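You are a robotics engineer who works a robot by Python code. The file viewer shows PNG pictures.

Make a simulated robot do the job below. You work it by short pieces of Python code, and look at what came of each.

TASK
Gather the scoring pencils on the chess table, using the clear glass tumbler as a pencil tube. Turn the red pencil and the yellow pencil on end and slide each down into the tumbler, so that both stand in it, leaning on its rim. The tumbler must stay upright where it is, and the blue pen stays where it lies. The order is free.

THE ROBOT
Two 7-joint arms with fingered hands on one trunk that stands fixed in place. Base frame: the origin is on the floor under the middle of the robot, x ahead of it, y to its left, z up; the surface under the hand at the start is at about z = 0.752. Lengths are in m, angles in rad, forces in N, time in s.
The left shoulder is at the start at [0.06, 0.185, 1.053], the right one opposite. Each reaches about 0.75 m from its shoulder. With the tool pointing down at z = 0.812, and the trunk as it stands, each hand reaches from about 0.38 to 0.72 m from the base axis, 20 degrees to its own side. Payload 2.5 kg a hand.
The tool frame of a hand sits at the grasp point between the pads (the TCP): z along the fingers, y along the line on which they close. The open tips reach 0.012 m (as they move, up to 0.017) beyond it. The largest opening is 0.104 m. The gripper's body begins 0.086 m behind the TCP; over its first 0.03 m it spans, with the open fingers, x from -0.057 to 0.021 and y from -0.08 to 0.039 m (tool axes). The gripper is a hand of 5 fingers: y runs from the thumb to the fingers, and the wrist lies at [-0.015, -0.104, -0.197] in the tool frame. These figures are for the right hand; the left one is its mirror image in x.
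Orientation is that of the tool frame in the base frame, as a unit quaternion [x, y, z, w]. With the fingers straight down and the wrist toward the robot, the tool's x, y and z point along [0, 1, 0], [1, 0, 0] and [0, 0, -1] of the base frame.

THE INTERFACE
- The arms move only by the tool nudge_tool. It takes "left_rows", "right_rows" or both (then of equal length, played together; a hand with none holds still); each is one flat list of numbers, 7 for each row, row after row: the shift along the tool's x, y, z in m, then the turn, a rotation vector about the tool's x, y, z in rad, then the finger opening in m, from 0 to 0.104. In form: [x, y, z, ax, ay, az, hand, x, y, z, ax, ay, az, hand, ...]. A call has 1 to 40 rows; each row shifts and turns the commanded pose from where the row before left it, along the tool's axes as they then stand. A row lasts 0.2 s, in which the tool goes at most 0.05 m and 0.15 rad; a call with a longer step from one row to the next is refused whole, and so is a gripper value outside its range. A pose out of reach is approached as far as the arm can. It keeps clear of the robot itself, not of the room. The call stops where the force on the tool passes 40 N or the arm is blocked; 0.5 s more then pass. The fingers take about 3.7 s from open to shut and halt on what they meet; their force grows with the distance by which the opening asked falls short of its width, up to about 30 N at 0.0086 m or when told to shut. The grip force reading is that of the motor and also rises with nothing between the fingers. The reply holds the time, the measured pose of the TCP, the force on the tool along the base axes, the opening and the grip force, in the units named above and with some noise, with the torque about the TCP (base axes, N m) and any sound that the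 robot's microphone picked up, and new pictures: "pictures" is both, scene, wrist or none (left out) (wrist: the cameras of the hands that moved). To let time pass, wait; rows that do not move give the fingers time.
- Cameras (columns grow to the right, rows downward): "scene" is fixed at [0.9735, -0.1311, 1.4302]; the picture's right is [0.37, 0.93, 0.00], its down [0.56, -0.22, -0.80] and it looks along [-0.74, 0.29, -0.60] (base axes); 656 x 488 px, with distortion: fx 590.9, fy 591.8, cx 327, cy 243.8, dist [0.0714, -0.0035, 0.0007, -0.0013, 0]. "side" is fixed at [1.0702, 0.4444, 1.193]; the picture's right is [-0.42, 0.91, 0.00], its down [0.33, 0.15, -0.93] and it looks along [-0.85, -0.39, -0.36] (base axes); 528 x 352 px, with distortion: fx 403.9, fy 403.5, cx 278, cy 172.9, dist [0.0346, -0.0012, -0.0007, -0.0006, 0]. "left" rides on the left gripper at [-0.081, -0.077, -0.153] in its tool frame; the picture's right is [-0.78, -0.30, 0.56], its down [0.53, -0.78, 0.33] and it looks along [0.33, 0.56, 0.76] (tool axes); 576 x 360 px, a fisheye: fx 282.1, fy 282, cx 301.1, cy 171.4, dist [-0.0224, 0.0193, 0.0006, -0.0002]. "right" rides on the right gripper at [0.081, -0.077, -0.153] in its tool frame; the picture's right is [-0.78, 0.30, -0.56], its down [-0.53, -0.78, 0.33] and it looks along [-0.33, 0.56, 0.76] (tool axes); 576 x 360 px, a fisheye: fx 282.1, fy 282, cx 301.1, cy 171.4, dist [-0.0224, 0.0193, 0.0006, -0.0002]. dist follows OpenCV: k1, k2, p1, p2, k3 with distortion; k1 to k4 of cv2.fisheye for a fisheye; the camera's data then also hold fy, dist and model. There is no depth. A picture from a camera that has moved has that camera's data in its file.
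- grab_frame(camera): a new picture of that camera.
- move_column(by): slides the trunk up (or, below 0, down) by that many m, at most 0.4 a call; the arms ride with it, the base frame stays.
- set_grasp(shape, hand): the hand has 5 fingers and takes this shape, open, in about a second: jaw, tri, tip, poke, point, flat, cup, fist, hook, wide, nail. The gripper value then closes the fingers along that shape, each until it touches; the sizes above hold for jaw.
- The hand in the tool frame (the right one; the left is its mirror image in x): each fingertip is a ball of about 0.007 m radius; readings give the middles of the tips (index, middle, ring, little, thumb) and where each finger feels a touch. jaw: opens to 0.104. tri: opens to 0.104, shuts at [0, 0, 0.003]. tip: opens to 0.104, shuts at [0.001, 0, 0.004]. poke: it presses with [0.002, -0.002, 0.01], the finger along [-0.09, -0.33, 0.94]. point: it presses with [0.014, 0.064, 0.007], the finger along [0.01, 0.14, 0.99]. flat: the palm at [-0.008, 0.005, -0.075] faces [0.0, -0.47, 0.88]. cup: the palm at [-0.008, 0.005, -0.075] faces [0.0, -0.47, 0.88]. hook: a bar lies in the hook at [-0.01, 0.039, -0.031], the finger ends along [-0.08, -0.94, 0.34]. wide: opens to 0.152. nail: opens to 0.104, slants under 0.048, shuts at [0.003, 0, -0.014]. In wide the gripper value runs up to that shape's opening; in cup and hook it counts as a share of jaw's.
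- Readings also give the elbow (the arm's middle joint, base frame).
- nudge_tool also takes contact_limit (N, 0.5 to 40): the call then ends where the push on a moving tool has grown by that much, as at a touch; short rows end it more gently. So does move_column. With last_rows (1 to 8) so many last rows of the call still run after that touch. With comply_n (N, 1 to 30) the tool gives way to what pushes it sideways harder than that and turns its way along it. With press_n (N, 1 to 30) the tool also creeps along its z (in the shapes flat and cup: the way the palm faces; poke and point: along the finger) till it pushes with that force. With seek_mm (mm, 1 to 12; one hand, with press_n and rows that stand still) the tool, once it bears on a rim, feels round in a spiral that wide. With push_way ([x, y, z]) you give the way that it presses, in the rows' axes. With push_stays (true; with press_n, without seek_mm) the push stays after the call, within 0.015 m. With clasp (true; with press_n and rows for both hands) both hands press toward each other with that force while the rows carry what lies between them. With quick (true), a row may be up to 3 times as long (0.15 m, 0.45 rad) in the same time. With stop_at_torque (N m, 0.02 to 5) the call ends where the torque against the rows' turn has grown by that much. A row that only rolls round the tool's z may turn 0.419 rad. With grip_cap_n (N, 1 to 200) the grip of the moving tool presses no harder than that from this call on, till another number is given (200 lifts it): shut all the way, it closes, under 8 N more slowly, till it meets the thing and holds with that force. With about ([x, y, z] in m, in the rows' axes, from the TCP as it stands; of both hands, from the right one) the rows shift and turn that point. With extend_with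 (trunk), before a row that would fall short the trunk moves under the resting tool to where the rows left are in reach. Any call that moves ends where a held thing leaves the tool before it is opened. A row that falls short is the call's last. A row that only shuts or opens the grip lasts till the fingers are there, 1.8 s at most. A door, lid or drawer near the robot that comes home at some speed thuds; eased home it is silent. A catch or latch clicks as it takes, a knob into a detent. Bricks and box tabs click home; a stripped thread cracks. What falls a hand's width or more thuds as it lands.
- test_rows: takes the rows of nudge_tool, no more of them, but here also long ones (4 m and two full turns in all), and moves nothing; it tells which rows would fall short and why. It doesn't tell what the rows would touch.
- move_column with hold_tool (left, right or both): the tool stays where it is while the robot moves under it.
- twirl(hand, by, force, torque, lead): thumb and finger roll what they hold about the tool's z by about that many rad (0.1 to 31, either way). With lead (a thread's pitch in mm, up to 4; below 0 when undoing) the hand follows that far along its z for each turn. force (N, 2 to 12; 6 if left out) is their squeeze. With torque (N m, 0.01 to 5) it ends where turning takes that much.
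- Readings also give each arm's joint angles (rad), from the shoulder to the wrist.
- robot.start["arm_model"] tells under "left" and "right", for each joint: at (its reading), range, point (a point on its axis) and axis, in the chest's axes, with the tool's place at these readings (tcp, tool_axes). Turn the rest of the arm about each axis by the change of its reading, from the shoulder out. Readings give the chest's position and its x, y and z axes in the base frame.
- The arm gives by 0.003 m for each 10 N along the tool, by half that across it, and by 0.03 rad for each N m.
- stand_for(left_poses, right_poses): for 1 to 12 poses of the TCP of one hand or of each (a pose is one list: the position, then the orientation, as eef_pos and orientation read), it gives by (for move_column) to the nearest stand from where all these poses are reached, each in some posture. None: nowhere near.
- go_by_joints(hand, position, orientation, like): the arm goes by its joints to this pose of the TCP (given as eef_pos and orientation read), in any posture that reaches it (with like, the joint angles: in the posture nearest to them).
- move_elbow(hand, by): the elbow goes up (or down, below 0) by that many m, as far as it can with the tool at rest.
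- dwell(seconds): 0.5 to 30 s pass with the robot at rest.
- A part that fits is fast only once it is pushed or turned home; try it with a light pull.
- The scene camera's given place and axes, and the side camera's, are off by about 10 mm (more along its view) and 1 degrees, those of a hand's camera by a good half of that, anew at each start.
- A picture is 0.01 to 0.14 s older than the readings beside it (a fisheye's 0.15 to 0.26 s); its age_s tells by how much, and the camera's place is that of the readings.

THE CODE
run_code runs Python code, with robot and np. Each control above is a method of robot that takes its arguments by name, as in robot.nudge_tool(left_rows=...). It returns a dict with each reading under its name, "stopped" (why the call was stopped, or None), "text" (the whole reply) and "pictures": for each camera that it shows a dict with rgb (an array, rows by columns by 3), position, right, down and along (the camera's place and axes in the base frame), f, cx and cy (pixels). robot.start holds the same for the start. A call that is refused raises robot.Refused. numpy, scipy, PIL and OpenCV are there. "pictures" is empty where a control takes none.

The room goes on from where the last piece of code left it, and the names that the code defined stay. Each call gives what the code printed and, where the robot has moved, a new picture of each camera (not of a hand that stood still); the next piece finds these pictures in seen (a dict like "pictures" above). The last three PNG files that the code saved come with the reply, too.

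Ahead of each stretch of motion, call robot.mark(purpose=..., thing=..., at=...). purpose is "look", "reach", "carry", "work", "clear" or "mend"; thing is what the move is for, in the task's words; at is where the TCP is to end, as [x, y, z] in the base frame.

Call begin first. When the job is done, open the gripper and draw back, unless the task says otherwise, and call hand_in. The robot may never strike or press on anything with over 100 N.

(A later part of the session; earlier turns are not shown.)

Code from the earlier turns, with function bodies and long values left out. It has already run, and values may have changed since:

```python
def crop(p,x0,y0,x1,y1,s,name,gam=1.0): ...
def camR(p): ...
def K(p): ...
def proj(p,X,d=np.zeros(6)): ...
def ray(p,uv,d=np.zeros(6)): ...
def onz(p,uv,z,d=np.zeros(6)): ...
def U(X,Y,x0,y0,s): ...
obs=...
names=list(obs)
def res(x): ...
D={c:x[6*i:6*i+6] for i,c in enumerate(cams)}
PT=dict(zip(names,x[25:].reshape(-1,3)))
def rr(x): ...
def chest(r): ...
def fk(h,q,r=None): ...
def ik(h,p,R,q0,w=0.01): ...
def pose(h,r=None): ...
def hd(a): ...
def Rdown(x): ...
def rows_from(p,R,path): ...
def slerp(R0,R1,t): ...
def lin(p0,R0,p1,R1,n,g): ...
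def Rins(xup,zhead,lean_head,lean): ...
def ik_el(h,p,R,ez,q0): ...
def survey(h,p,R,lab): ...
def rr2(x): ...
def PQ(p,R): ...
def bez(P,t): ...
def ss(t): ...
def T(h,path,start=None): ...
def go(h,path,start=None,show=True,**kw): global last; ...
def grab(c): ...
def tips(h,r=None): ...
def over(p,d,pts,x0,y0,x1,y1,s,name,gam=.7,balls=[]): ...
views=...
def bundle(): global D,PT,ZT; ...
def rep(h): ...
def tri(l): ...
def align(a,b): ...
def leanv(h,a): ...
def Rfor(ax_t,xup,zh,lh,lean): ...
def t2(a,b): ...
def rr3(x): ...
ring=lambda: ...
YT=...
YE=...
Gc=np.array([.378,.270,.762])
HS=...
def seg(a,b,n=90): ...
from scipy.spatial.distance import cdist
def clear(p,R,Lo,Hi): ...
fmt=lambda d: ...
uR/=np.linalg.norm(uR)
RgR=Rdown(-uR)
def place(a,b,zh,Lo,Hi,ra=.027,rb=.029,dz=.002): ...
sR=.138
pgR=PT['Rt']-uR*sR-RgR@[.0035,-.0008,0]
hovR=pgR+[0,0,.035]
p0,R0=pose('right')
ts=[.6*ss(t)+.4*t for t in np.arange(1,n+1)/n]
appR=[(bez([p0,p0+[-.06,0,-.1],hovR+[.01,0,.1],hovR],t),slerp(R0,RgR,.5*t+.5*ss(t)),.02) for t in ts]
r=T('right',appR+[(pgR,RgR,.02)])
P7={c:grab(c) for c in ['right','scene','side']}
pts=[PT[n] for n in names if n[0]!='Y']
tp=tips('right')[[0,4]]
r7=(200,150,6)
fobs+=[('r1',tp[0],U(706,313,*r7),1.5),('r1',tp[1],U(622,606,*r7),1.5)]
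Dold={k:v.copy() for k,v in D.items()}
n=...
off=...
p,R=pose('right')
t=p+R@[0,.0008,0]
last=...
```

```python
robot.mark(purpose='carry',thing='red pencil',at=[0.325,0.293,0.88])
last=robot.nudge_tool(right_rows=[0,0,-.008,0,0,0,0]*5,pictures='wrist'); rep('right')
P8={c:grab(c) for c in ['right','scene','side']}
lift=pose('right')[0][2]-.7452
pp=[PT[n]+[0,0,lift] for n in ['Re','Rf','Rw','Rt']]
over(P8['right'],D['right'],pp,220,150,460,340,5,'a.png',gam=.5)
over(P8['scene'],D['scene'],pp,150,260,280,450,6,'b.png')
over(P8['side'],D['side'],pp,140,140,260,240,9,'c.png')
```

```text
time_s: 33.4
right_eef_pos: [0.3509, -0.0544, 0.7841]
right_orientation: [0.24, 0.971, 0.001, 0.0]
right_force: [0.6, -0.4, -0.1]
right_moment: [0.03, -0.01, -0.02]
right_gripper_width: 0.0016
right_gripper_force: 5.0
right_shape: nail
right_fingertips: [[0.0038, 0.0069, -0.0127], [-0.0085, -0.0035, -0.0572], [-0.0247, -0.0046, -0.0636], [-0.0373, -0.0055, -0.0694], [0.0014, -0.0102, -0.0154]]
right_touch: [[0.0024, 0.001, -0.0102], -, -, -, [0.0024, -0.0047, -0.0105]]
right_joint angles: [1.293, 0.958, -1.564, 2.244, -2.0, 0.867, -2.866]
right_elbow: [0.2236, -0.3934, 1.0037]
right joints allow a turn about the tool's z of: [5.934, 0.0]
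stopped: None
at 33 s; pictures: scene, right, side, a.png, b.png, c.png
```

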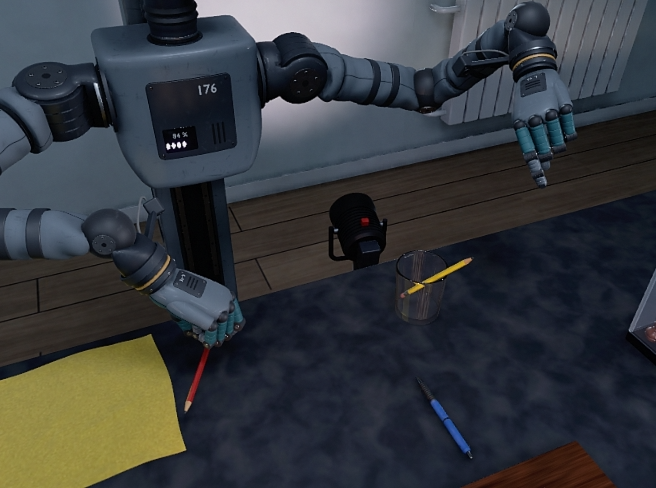

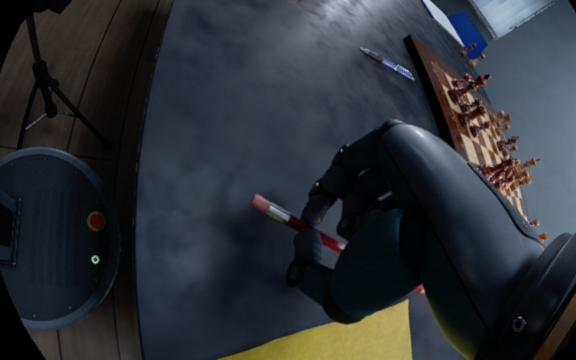

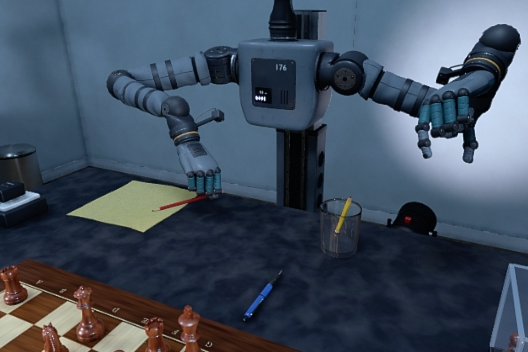

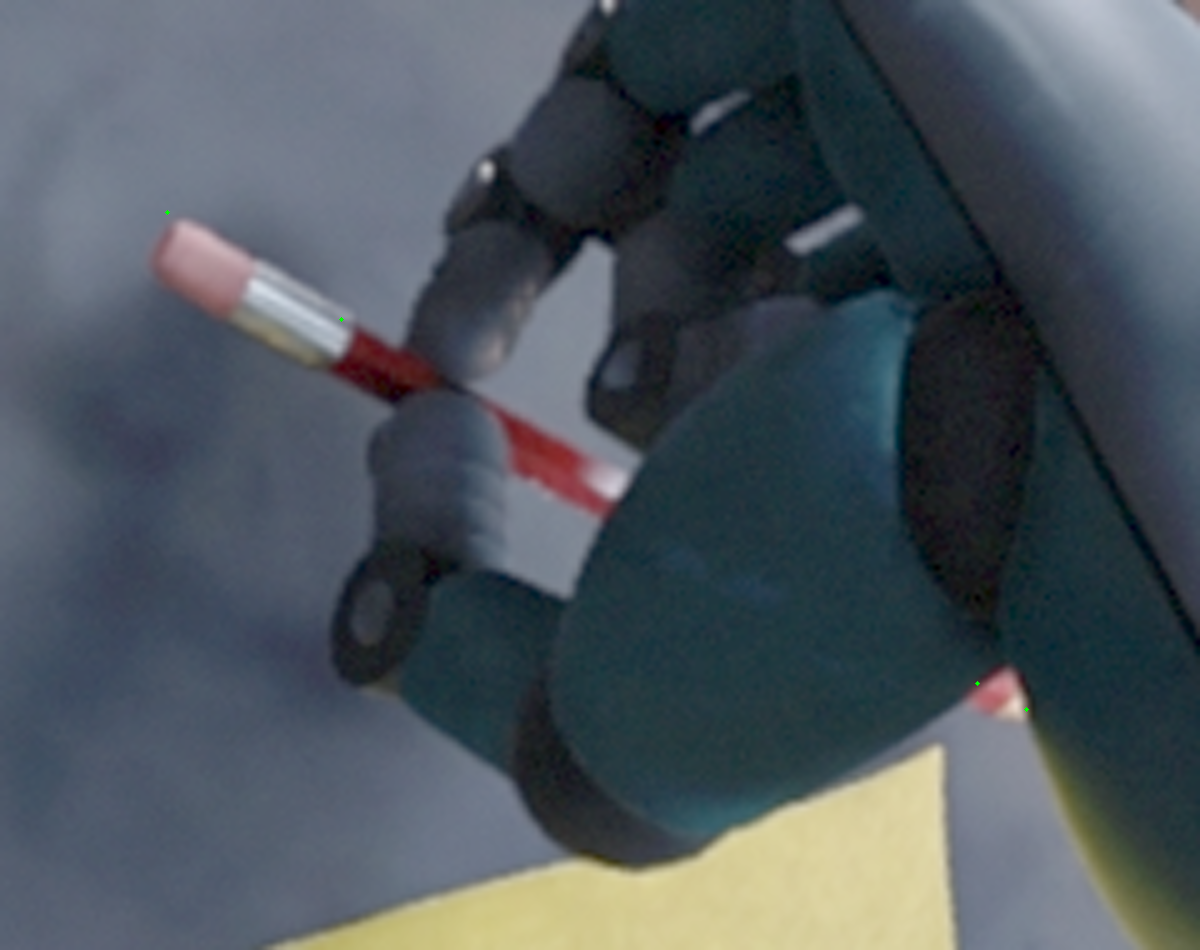

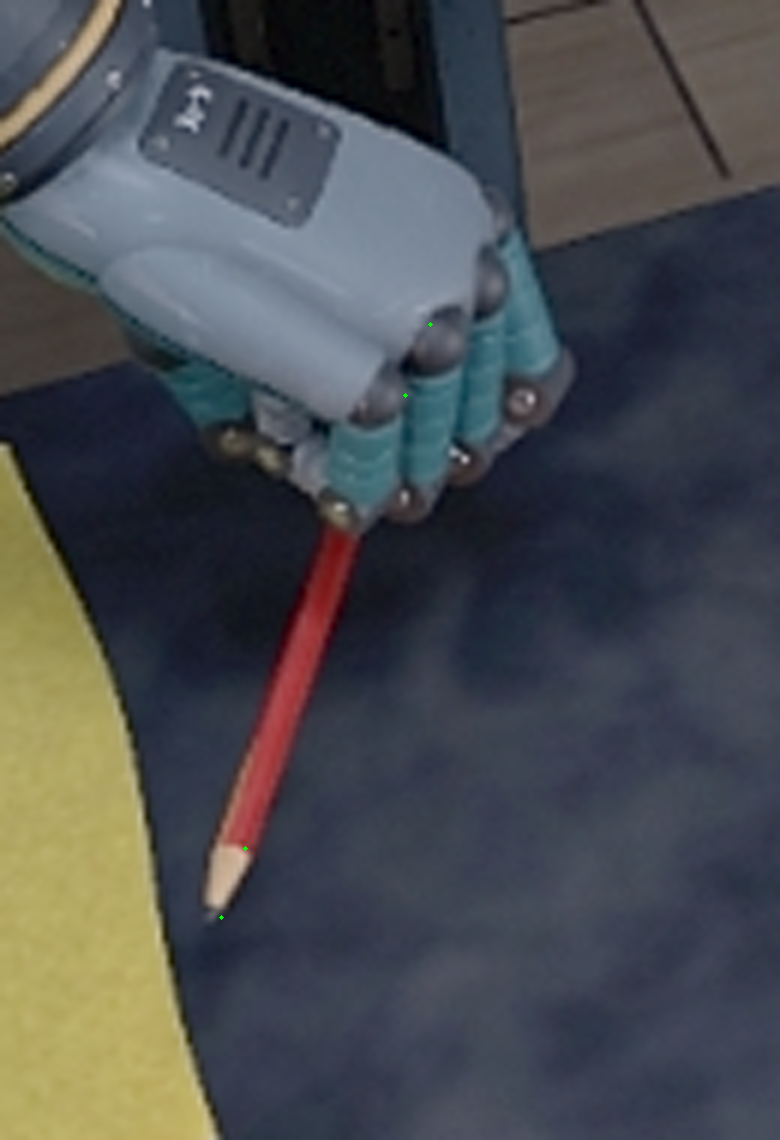

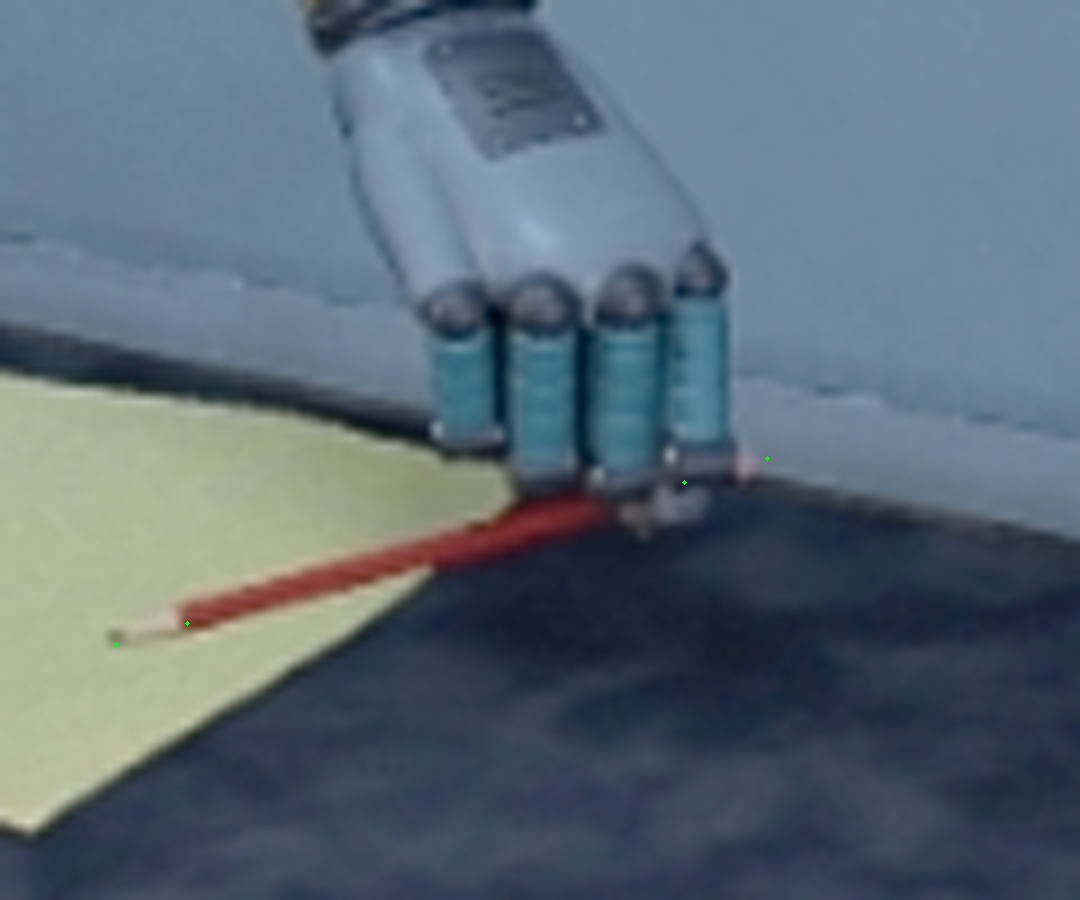

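```python
p,R=pose('right')
Tp,e2=tri([(P8['scene'],U(210,920,150,260,6),D['scene'],1),(P8['side'],U(110,640,140,140,9),D['side'],1)])
Lo=R.T@(Tp-p); pin=np.array([.0024,-.002,-.009]); Hi=Lo+(pin-Lo)/np.linalg.norm(pin-Lo)*.178
print(Lo.round(4),e2,Hi.round(4),proj(P8['right'],p+R@Hi,D['right']),U(168,245,220,150,5))
for a,b,zh in [(280,178,130),(275,172,128),(285,180,135),(280,178,135),(290,190,140)]:
    pb,Rb,A,lh,ln=place(a,b,zh,Lo,Hi); print(a,b,zh,round(lh),round(ln),fmt(clear(pb,Rb,Lo,Hi)))
ZH=133
pb,Rb,A,lh,ln=place(280,178,ZH,Lo,Hi)
Ra=Rfor(Hi-Lo,1,ZH-5,lh,16); Ea=Gc+hd(lh+90)*.016+[0,0,.108]; pa=Ea-Ra@Lo
n=20; ts=[.7*ss(t)+.3*t for t in np.arange(1,n+1)/n]; E=p+R@Lo
carry=[]
pl,Rl=pose('left'); LP=np.array([pl+Rl@v for v in [[-.081,-.077,-.153],[0,.042,0],[0,.05,-.04],[-.015,0,-.09],[.015,-.104,-.197]]])
for t in ts:
    Rr=slerp(R,Ra,t); Ee=bez([E,E+[0,.03,.08],Ea+[.01,-.11,.035],Ea],t); carry.append((Ee-Rr@Lo,Rr,0)); q=carry[-1][0]
    W=np.array([q+Rr@v for v in [Hi,[.081,-.077,-.153],[0,-.04,-.02],[0,.04,-.03]]])
    print(Ee.round(3),q.round(3),fmt(clear(q,Rr,Lo,Hi)),round(cdist(W,LP).min(),3))
print(T('right',carry+lin(pa,Ra,pb,Rb,5,0)+lin(pb,Rb,pb-Rb[:,2]*.05+[0,0,.03],Rb,2,.03)))
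```

```text
[-0.1361 -0.0029 -0.0111] [0.0002, 0.0002] [ 0.0419 -0.0017 -0.0084] [[251.87679889 195.97649791]] [253.2 198.6]
280 178 130 141 29 {'h_rim': 0.0121, 'h_yel': 0.023, 'p_yel': 0.0037, 'p_rim': 0.0041, 'tip_r': 0.027}
275 172 128 135 29 {'h_rim': 0.013, 'h_yel': 0.0216, 'p_yel': 0.0029, 'p_rim': 0.0041, 'tip_r': 0.027}
285 180 135 144 29 {'h_rim': 0.0125, 'h_yel': 0.0211, 'p_yel': 0.0038, 'p_rim': 0.0041, 'tip_r': 0.027}
280 178 135 141 29 {'h_rim': 0.0133, 'h_yel': 0.0201, 'p_yel': 0.0037, 'p_rim': 0.0041, 'tip_r': 0.027}
290 190 140 152 28 {'h_rim': 0.0119, 'h_yel': 0.0221, 'p_yel': 0.0054, 'p_rim': 0.0042, 'tip_r': 0.027}
[ 0.47  -0.118  0.8  ] [ 0.351 -0.051  0.792] {'h_rim': 0.2253, 'h_yel': 0.2558, 'p_yel': 0.2862, 'p_rim': 0.2696, 'tip_r': 0.3991} 0.463
[ 0.469 -0.114  0.807] [ 0.351 -0.046  0.804] {'h_rim': 0.221, 'h_yel': 0.2555, 'p_yel': 0.2831, 'p_rim': 0.2627, 'tip_r': 0.3951} 0.455
[ 0.468 -0.108  0.815] [ 0.35  -0.039  0.819] {'h_rim': 0.2154, 'h_yel': 0.2543, 'p_yel': 0.279, 'p_rim': 0.2537, 'tip_r': 0.3885} 0.443
[ 0.465 -0.098  0.824] [ 0.349 -0.028  0.837] {'h_rim': 0.2084, 'h_yel': 0.2514, 'p_yel': 0.2739, 'p_rim': 0.243, 'tip_r': 0.3785} 0.428
[ 0.462 -0.085  0.834] [ 0.347 -0.013  0.856] {'h_rim': 0.2003, 'h_yel': 0.2463, 'p_yel': 0.2682, 'p_rim': 0.2308, 'tip_r': 0.3644} 0.409
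[ 0.456 -0.067  0.844] [0.345 0.005 0.875] {'h_rim': 0.1915, 'h_yel': 0.2389, 'p_yel': 0.262, 'p_rim': 0.2181, 'tip_r': 0.3461} 0.388
[ 0.45  -0.045  0.854] [0.342 0.027 0.895] {'h_rim': 0.1806, 'h_yel': 0.2287, 'p_yel': 0.2544, 'p_rim': 0.2058, 'tip_r': 0.3235} 0.364
[ 0.441 -0.02   0.862] [0.338 0.052 0.915] {'h_rim': 0.1684, 'h_yel': 0.2162, 'p_yel': 0.2455, 'p_rim': 0.195, 'tip_r': 0.297} 0.337
[0.432 0.008 0.87 ] [0.334 0.079 0.933] {'h_rim': 0.1582, 'h_yel': 0.2027, 'p_yel': 0.2329, 'p_rim': 0.1833, 'tip_r': 0.2674} 0.31
[0.423 0.039 0.876] [0.33  0.107 0.949] {'h_rim': 0.151, 'h_yel': 0.189, 'p_yel': 0.2163, 'p_rim': 0.1682, 'tip_r': 0.2357} 0.282
[0.413 0.07  0.88 ] [0.327 0.136 0.964] {'h_rim': 0.1473, 'h_yel': 0.1759, 'p_yel': 0.196, 'p_rim': 0.1493, 'tip_r': 0.2029} 0.255
[0.403 0.102 0.883] [0.325 0.164 0.976] {'h_rim': 0.1466, 'h_yel': 0.1639, 'p_yel': 0.1729, 'p_rim': 0.1269, 'tip_r': 0.1702} 0.229
[0.395 0.132 0.884] [0.323 0.19  0.985] {'h_rim': 0.1404, 'h_yel': 0.1533, 'p_yel': 0.148, 'p_rim': 0.1021, 'tip_r': 0.1389} 0.204
[0.387 0.16  0.884] [0.323 0.214 0.992] {'h_rim': 0.1337, 'h_yel': 0.1408, 'p_yel': 0.1226, 'p_rim': 0.0766, 'tip_r': 0.11} 0.183
[0.381 0.186 0.883] [0.324 0.235 0.997] {'h_rim': 0.1282, 'h_yel': 0.1283, 'p_yel': 0.1001, 'p_rim': 0.0546, 'tip_r': 0.0842} 0.163
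[0.376 0.208 0.881] [0.325 0.253 0.999] {'h_rim': 0.124, 'h_yel': 0.1173, 'p_yel': 0.0815, 'p_rim': 0.0383, 'tip_r': 0.0622} 0.147
[0.372 0.226 0.878] [0.328 0.267 1.   ] {'h_rim': 0.1207, 'h_yel': 0.1067, 'p_yel': 0.0671, 'p_rim': 0.0291, 'tip_r': 0.0443} 0.134
[0.37  0.24  0.875] [0.33  0.277 1.   ] {'h_rim': 0.1181, 'h_yel': 0.098, 'p_yel': 0.0566, 'p_rim': 0.0267, 'tip_r': 0.0307} 0.124
[0.369 0.251 0.872] [0.333 0.285 0.999] {'h_rim': 0.1162, 'h_yel': 0.0914, 'p_yel': 0.0496, 'p_rim': 0.028, 'tip_r': 0.0214} 0.117
[0.368 0.258 0.87 ] [0.335 0.29  0.999] {'h_rim': 0.1147, 'h_yel': 0.0869, 'p_yel': 0.0455, 'p_rim': 0.0296, 'tip_r': 0.016} 0.113
every row is in reach
at 33 s; pictures: scene, side
```

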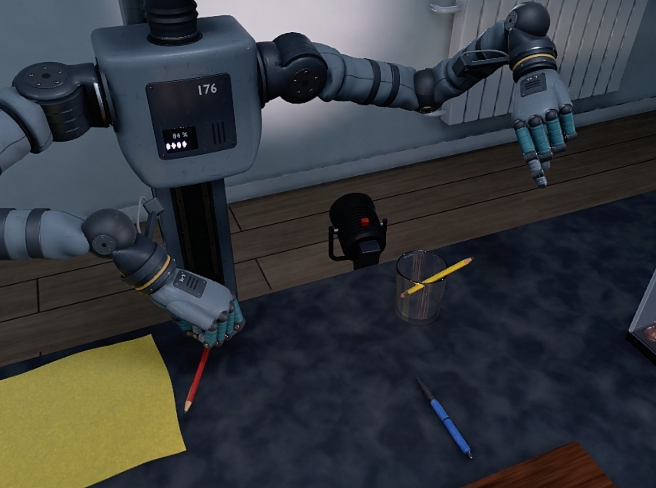

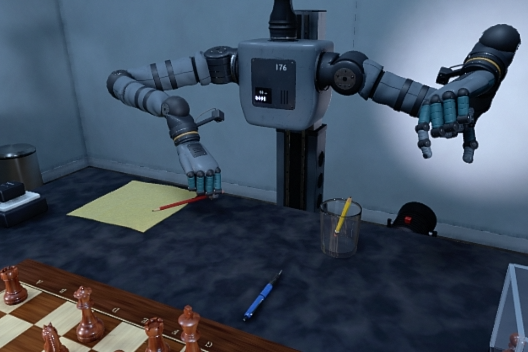

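```python
robot.mark(purpose='carry',thing='red pencil',at=[float(v) for v in pb])
go('right',carry)
P9={c:grab(c) for c in ['left','right','scene','side']}
p,R=pose('right'); pp=[p+R@Lo,p+R@Hi,YE,YT]+ring()
over(P9['left'],Dold['left'],pp,300,0,576,200,4,'a.png')
over(P9['scene'],Dold['scene'],pp,330,100,530,340,5,'b.png')
over(P9['side'],Dold['side'],pp,260,70,420,270,6,'c.png')
```

```text
time_s: 37.9
right_eef_pos: [0.3338, 0.2896, 0.9974]
right_orientation: [0.326, 0.72, 0.291, -0.539]
right_force: [-0.3, -0.4, -1.0]
right_moment: [0.06, 0.03, -0.02]
right_gripper_width: 0.0016
right_gripper_force: 5.0
right_shape: nail
right_fingertips: [[0.0038, 0.0069, -0.0127], [-0.0085, -0.0035, -0.0572], [-0.0247, -0.0046, -0.0636], [-0.0373, -0.0055, -0.0694], [0.0014, -0.0102, -0.0154]]
right_touch: [[0.0018, 0.0015, -0.0083], -, -, -, [0.0025, -0.0052, -0.0109]]
right_joint angles: [1.283, 0.049, -1.325, 1.573, -1.58, 0.394, -2.066]
right_elbow: [0.322, -0.1767, 0.978]
right joints allow a turn about the tool's z of: [1.571, 0.0]
trunk travel left (down, up): [-0.607, 0.243]
chest position: [0.0023, 0.0031, 1.0479]
stopped: None aim [0.3351 0.2896 0.9987]
at 38 s; pictures: scene, right, side, a.png, b.png, c.png
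```

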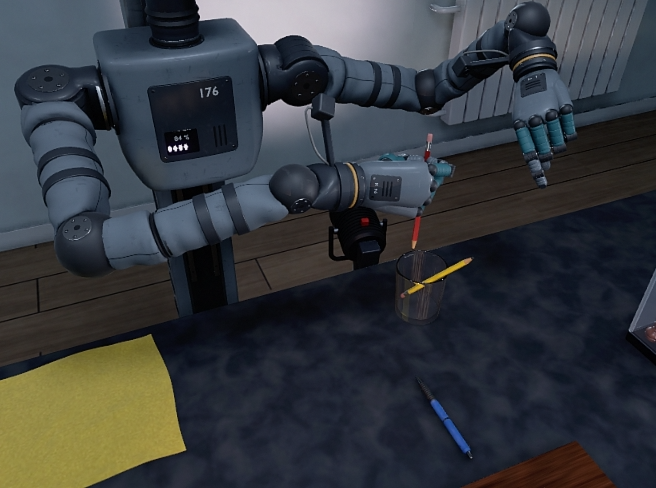

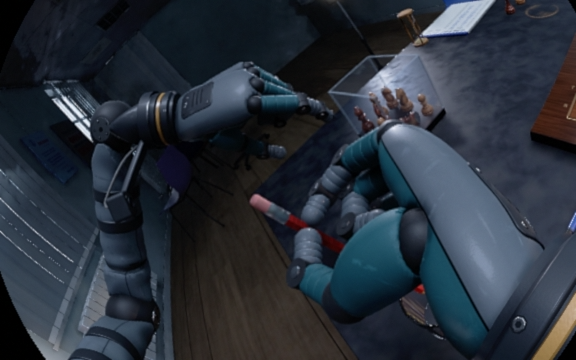

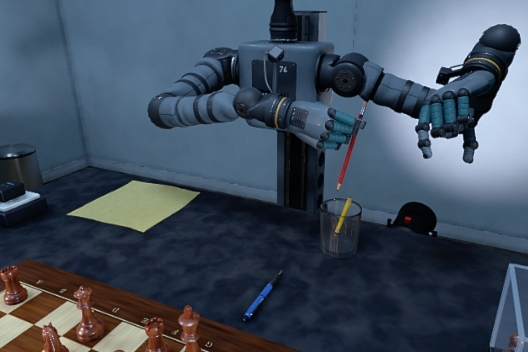

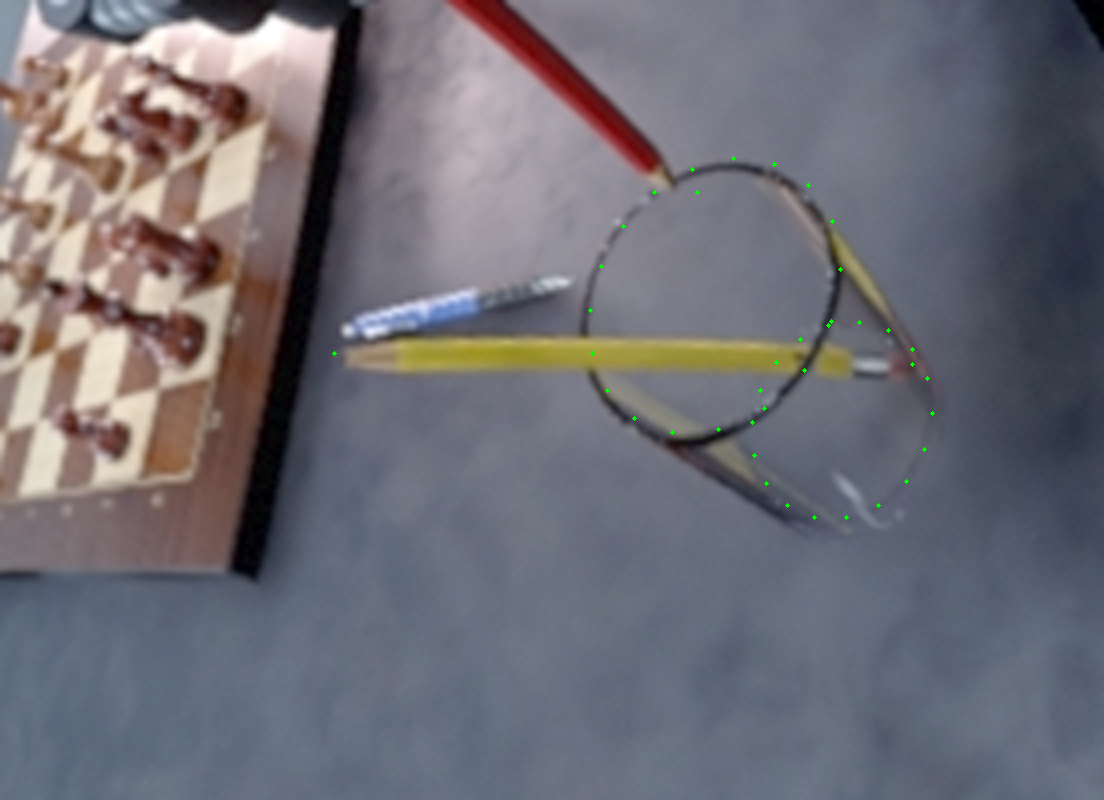

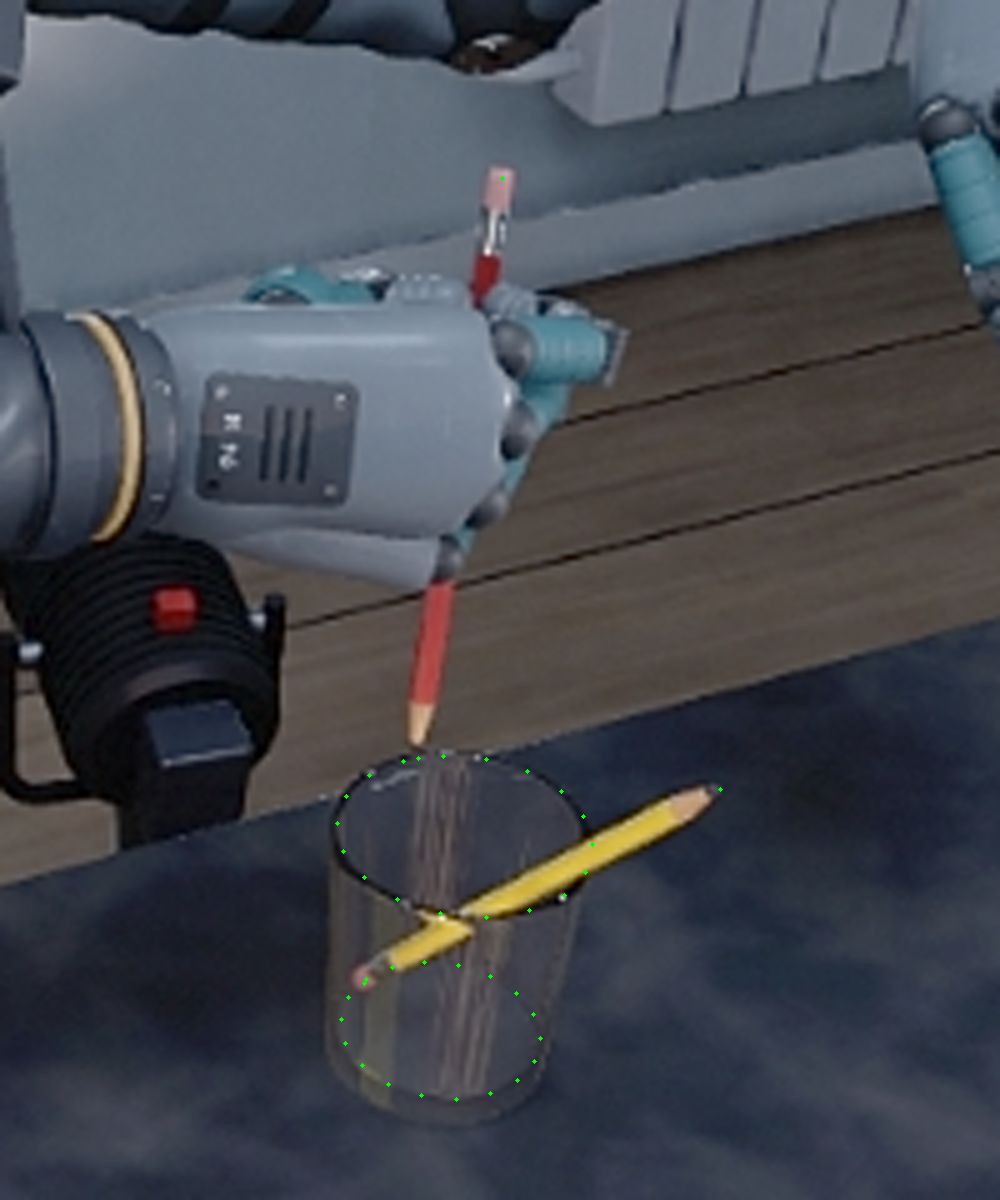

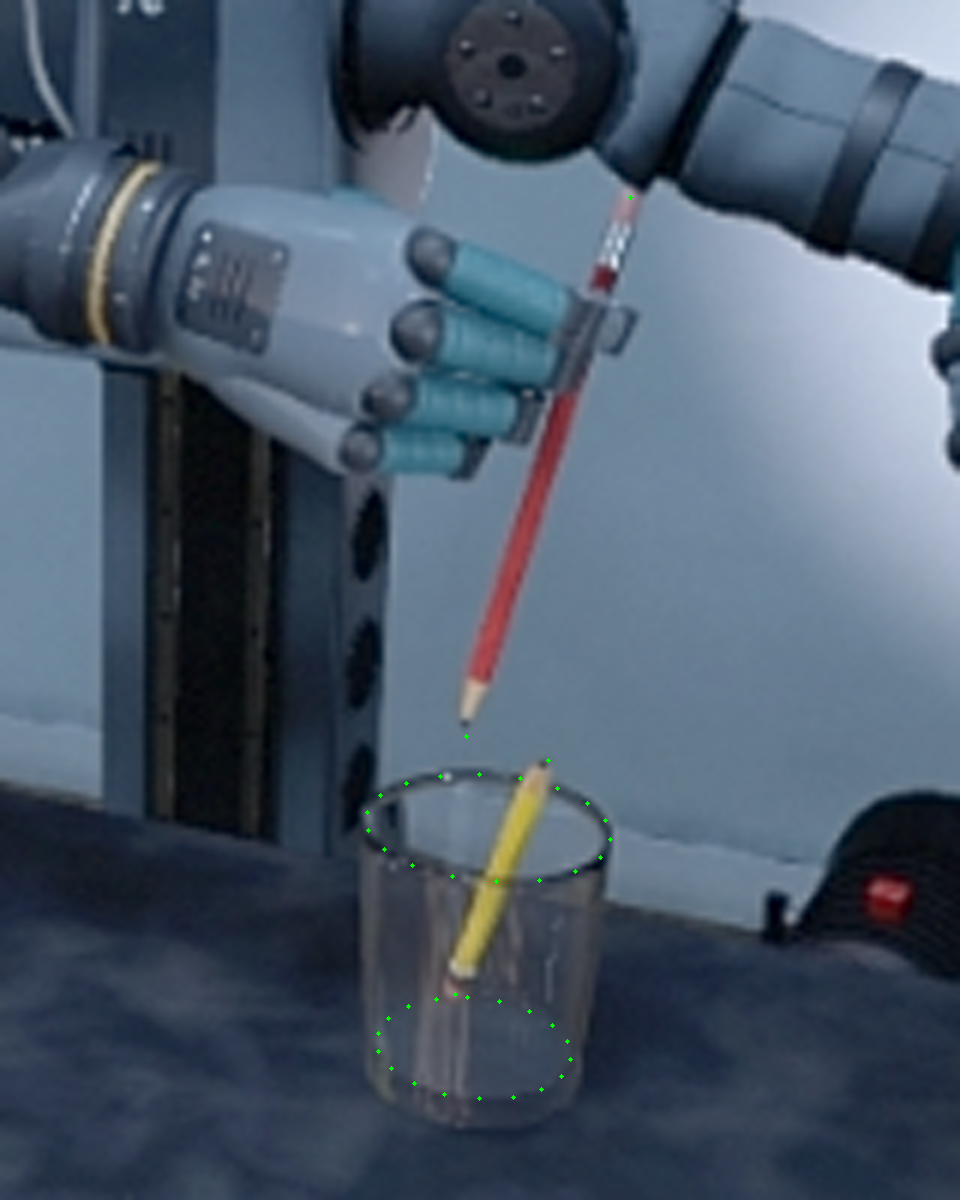

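```python
s9=(330,100,5); i9=(260,70,6); l9=(300,0,4)
p,R=pose('right')
X,e=tri([(P9['scene'],U(416,752,*s9),Dold['scene'],1),(P9['side'],U(464,728,*i9),Dold['side'],1)]); print(X.round(4),e,(p+R@Lo).round(4),proj(P9['left'],X,Dold['left']),U(679,193,*l9))
X2,e=tri([(P9['scene'],U(502,170,*s9),Dold['scene'],1),(P9['side'],U(632,187,*i9),Dold['side'],1)]); print(X2.round(4),e,(p+R@Hi).round(4),np.linalg.norm(X-X2))
for nm,a,b in [('litMCP',(447,560),(360,447)),('ixMCP',(513,347),(432,257))]:
    Xk,e=tri([(P9['scene'],U(*a,*s9),Dold['scene'],1),(P9['side'],U(*b,*i9),Dold['side'],1)]); print(nm,(R.T@(Xk-p)).round(4),e)
Lo=R.T@(X-p); Hi=R.T@(X2-p); print(Lo,Hi)
pb,Rb,A,lh,ln=place(281,179,ZH,Lo,Hi,ra=.0265,rb=.029,dz=.002)
n=11; ts=[.8*ss(t)+.2*t for t in np.arange(1,n+1)/n]; ins=[]
for t in ts:
    Rr=slerp(R,Rb,t); Ee=bez([X,A+[-.002,.003,.045],A],t); ins.append((Ee-Rr@Lo,Rr,0)); print(Ee.round(3),fmt(clear(ins[-1][0],Rr,Lo,Hi)))
print(T('right',ins+lin(pb,Rb,pb-Rb[:,2]*.05+[0,0,.03],Rb,2,.03)))
```

```text
[0.3662 0.2572 0.8713] [0.0, 0.0] [0.3661 0.258  0.8685] [[472.14496907  45.3753276 ]] [469.375  47.875]
[0.3282 0.2885 1.0425] [0.0005, 0.0005] [0.3287 0.2886 1.0398] 0.1782334175509978
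litMCP [-0.0455  0.0228 -0.0834] [0.0, 0.0]
ixMCP [ 0.0144  0.0319 -0.0806] [0.0004, 0.0004]
[-0.1336023  -0.00316666 -0.01254214] [ 0.04458797 -0.00194821 -0.00881463]
[0.367 0.256 0.867] {'h_rim': 0.1088, 'h_yel': 0.0839, 'p_yel': 0.0443, 'p_rim': 0.0263, 'tip_r': 0.0173}
[0.369 0.255 0.858] {'h_rim': 0.1006, 'h_yel': 0.0784, 'p_yel': 0.0386, 'p_rim': 0.0208, 'tip_r': 0.0173}
[0.372 0.253 0.847] {'h_rim': 0.0897, 'h_yel': 0.071, 'p_yel': 0.0314, 'p_rim': 0.0163, 'tip_r': 0.0178}
[0.374 0.251 0.834] {'h_rim': 0.0771, 'h_yel': 0.0627, 'p_yel': 0.0238, 'p_rim': 0.0163, 'tip_r': 0.0189}
[0.377 0.25  0.82 ] {'h_rim': 0.0638, 'h_yel': 0.054, 'p_yel': 0.0173, 'p_rim': 0.0171, 'tip_r': 0.0204}
[0.379 0.248 0.807] {'h_rim': 0.0511, 'h_yel': 0.0455, 'p_yel': 0.0134, 'p_rim': 0.0172, 'tip_r': 0.022}
[0.381 0.247 0.794] {'h_rim': 0.0395, 'h_yel': 0.0377, 'p_yel': 0.0112, 'p_rim': 0.0157, 'tip_r': 0.0236}
[0.382 0.245 0.783] {'h_rim': 0.0286, 'h_yel': 0.031, 'p_yel': 0.0087, 'p_rim': 0.0127, 'tip_r': 0.0248}
[0.382 0.245 0.774] {'h_rim': 0.0196, 'h_yel': 0.0256, 'p_yel': 0.0064, 'p_rim': 0.0091, 'tip_r': 0.0257}
[0.383 0.244 0.767] {'h_rim': 0.0132, 'h_yel': 0.0218, 'p_yel': 0.0045, 'p_rim': 0.006, 'tip_r': 0.0262}
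[0.383 0.244 0.764] {'h_rim': 0.0099, 'h_yel': 0.0198, 'p_yel': 0.0036, 'p_rim': 0.0041, 'tip_r': 0.0265}
every row is in reach
at 38 s; pictures: scene, side
```

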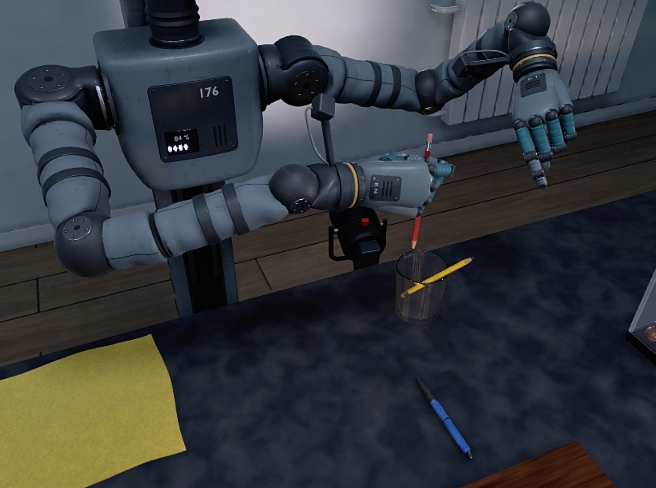

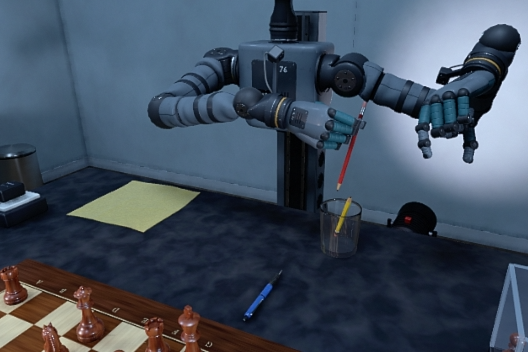

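```python
HS+=[((-.0455,.023,-.083),.011),((-.028,.028,-.079),.011),((-.008,.033,-.078),.011),((-.044,.021,-.063),.009)]
HP=np.array([h[0] for h in HS]); HR=np.array([h[1] for h in HS])
c=clear(pb,Rb,Lo,Hi); print(fmt(c)); assert c['h_yel']>.008 and c['h_rim']>.008
robot.mark(purpose='carry',thing='red pencil',at=[float(v) for v in pb])
go('right',ins)
P10={c:grab(c) for c in ['left','right','scene','side']}
p,R=pose('right'); pp=[p+R@Lo,p+R@Hi,YE,YT]+ring(); print(fmt(clear(p,R,Lo,Hi)),(p+R@Lo).round(4))
over(P10['left'],Dold['left'],pp,340,0,576,170,5,'a.png')
over(P10['scene'],Dold['scene'],pp,350,170,500,340,6,'b.png')
over(P10['side'],Dold['side'],pp,280,130,400,270,8,'c.png')
```

```text
{'h_rim': 0.0099, 'h_yel': 0.0198, 'p_yel': 0.0036, 'p_rim': 0.0041, 'tip_r': 0.0265}
time_s: 40.6
right_eef_pos: [0.3303, 0.2914, 0.8774]
right_orientation: [0.309, 0.795, 0.233, -0.466]
right_force: [0.7, 0.0, 0.1]
right_moment: [-0.03, 0.01, 0.02]
right_gripper_width: 0.0016
right_gripper_force: 4.9
right_shape: nail
right_fingertips: [[0.0038, 0.0069, -0.0127], [-0.0085, -0.0035, -0.0572], [-0.0247, -0.0046, -0.0636], [-0.0373, -0.0055, -0.0694], [0.0014, -0.0102, -0.0154]]
right_touch: [[0.001, 0.0017, -0.0076], -, -, -, [0.0022, -0.0047, -0.011]]
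right_joint angles: [1.114, -0.01, -1.386, 1.401, -1.473, 0.494, -2.552]
right_elbow: [0.3012, -0.1633, 0.9316]
right joints allow a turn about the tool's z of: [1.396, 0.0]
trunk travel left (down, up): [-0.602, 0.248]
chest position: [0.0023, 0.0032, 1.0479]
stopped: None aim [0.3288 0.291  0.8774]
{'h_rim': 0.0106, 'h_yel': 0.0187, 'p_yel': 0.0034, 'p_rim': 0.0057, 'tip_r': 0.0268} [0.3855 0.2442 0.7645]
at 41 s; pictures: scene, right, side, a.png, b.png, c.png
```

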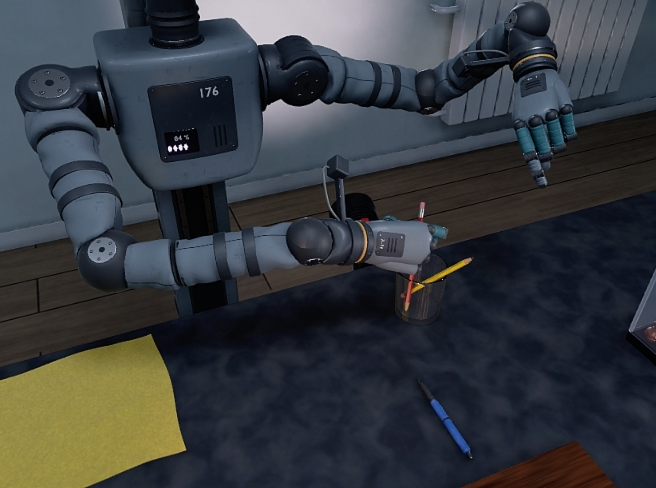

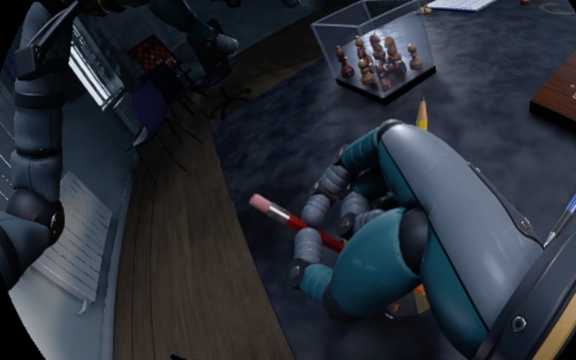

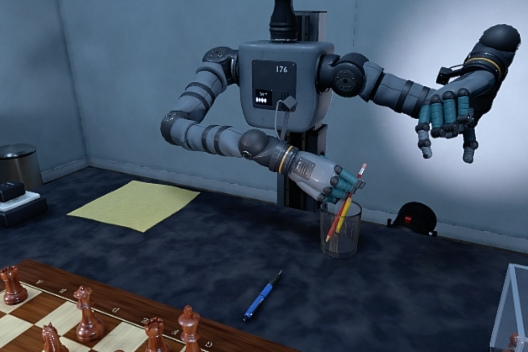

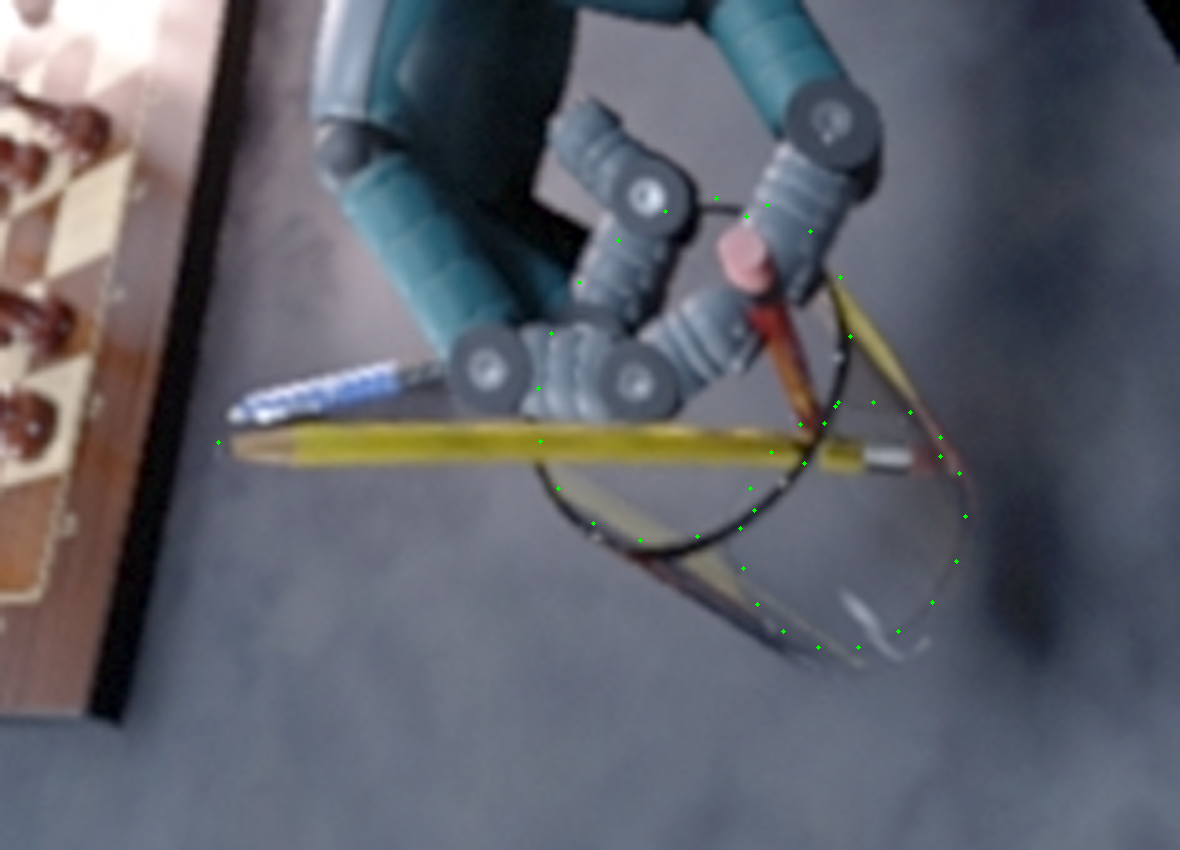

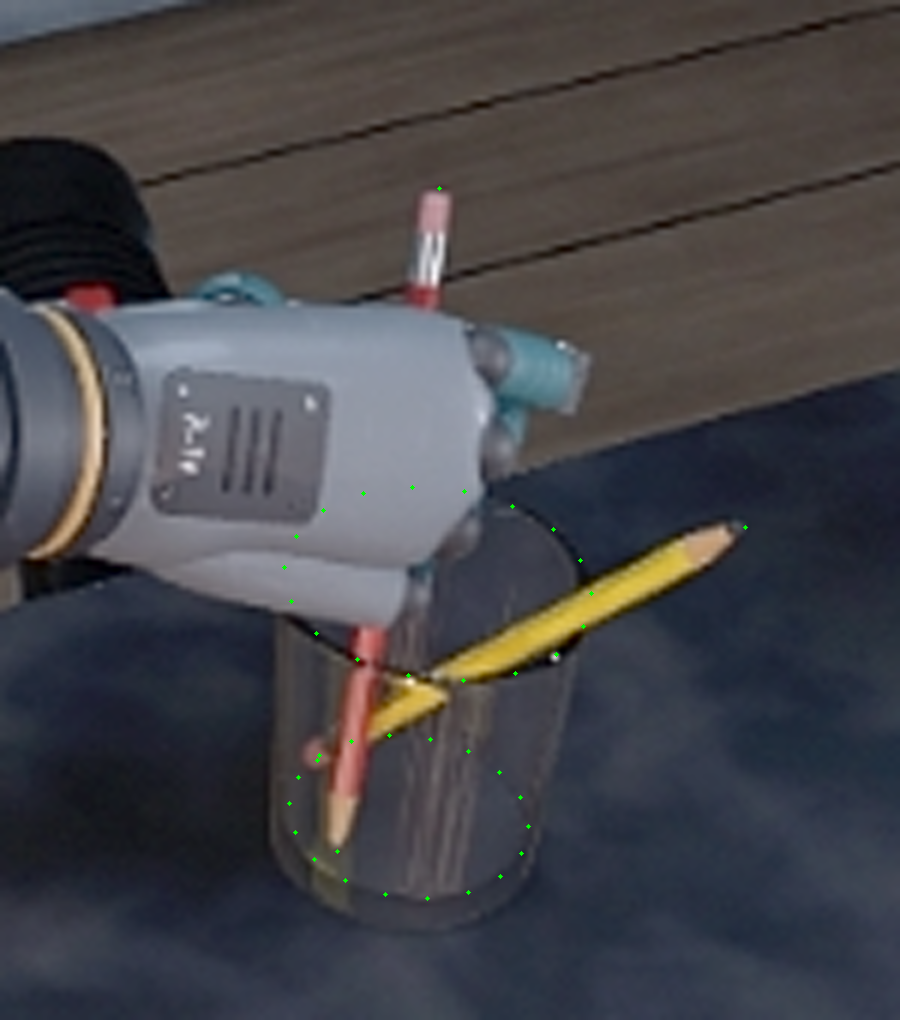

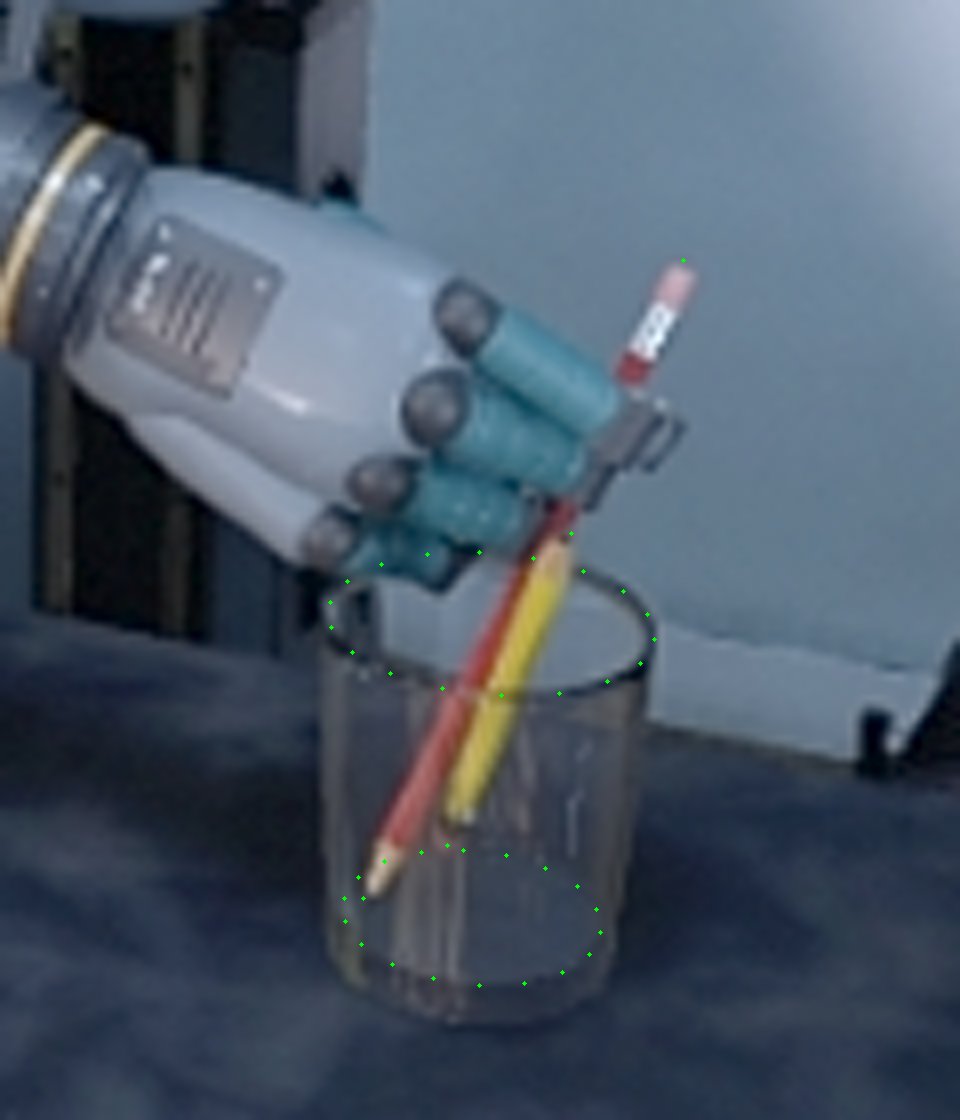

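```python
pkR=np.array([.42,.08,1.0])
robot.mark(purpose='clear',thing='red pencil',at=[float(v) for v in pkR])
last=robot.nudge_tool(right_rows=[0,0,0,0,0,0,.026],pictures='wrist'); rep('right')
P11={c:grab(c) for c in ['left','right','scene','side']}
pp=[YE,YT]+ring()
over(P11['left'],Dold['left'],pp,340,0,576,170,5,'a.png')
over(P11['scene'],Dold['scene'],pp,350,170,500,340,6,'b.png')
over(P11['side'],Dold['side'],pp,280,130,400,270,8,'c.png')
```

```text
time_s: 42.1
right_eef_pos: [0.3305, 0.2912, 0.8775]
right_orientation: [0.309, 0.795, 0.233, -0.466]
right_force: [-0.7, 0.6, 0.2]
right_mean force: [-0.16, 0.15, -0.12]
right_moment: [-0.04, 0.0, 0.04]
right_gripper_width: 0.0256
right_gripper_force: 0.1
right_shape: nail
right_fingertips: [[0.0023, 0.0194, -0.0144], [-0.0088, -0.0032, -0.0476], [-0.0249, -0.0073, -0.0575], [-0.037, -0.0083, -0.064], [0.0029, -0.0208, -0.0156]]
right_joint angles: [1.115, -0.009, -1.386, 1.401, -1.473, 0.494, -2.55]
right_elbow: [0.3012, -0.1633, 0.9316]
right joints allow a turn about the tool's z of: [1.396, 0.0]
stopped: None
at 42 s; pictures: scene, right, side, a.png, b.png, c.png
```

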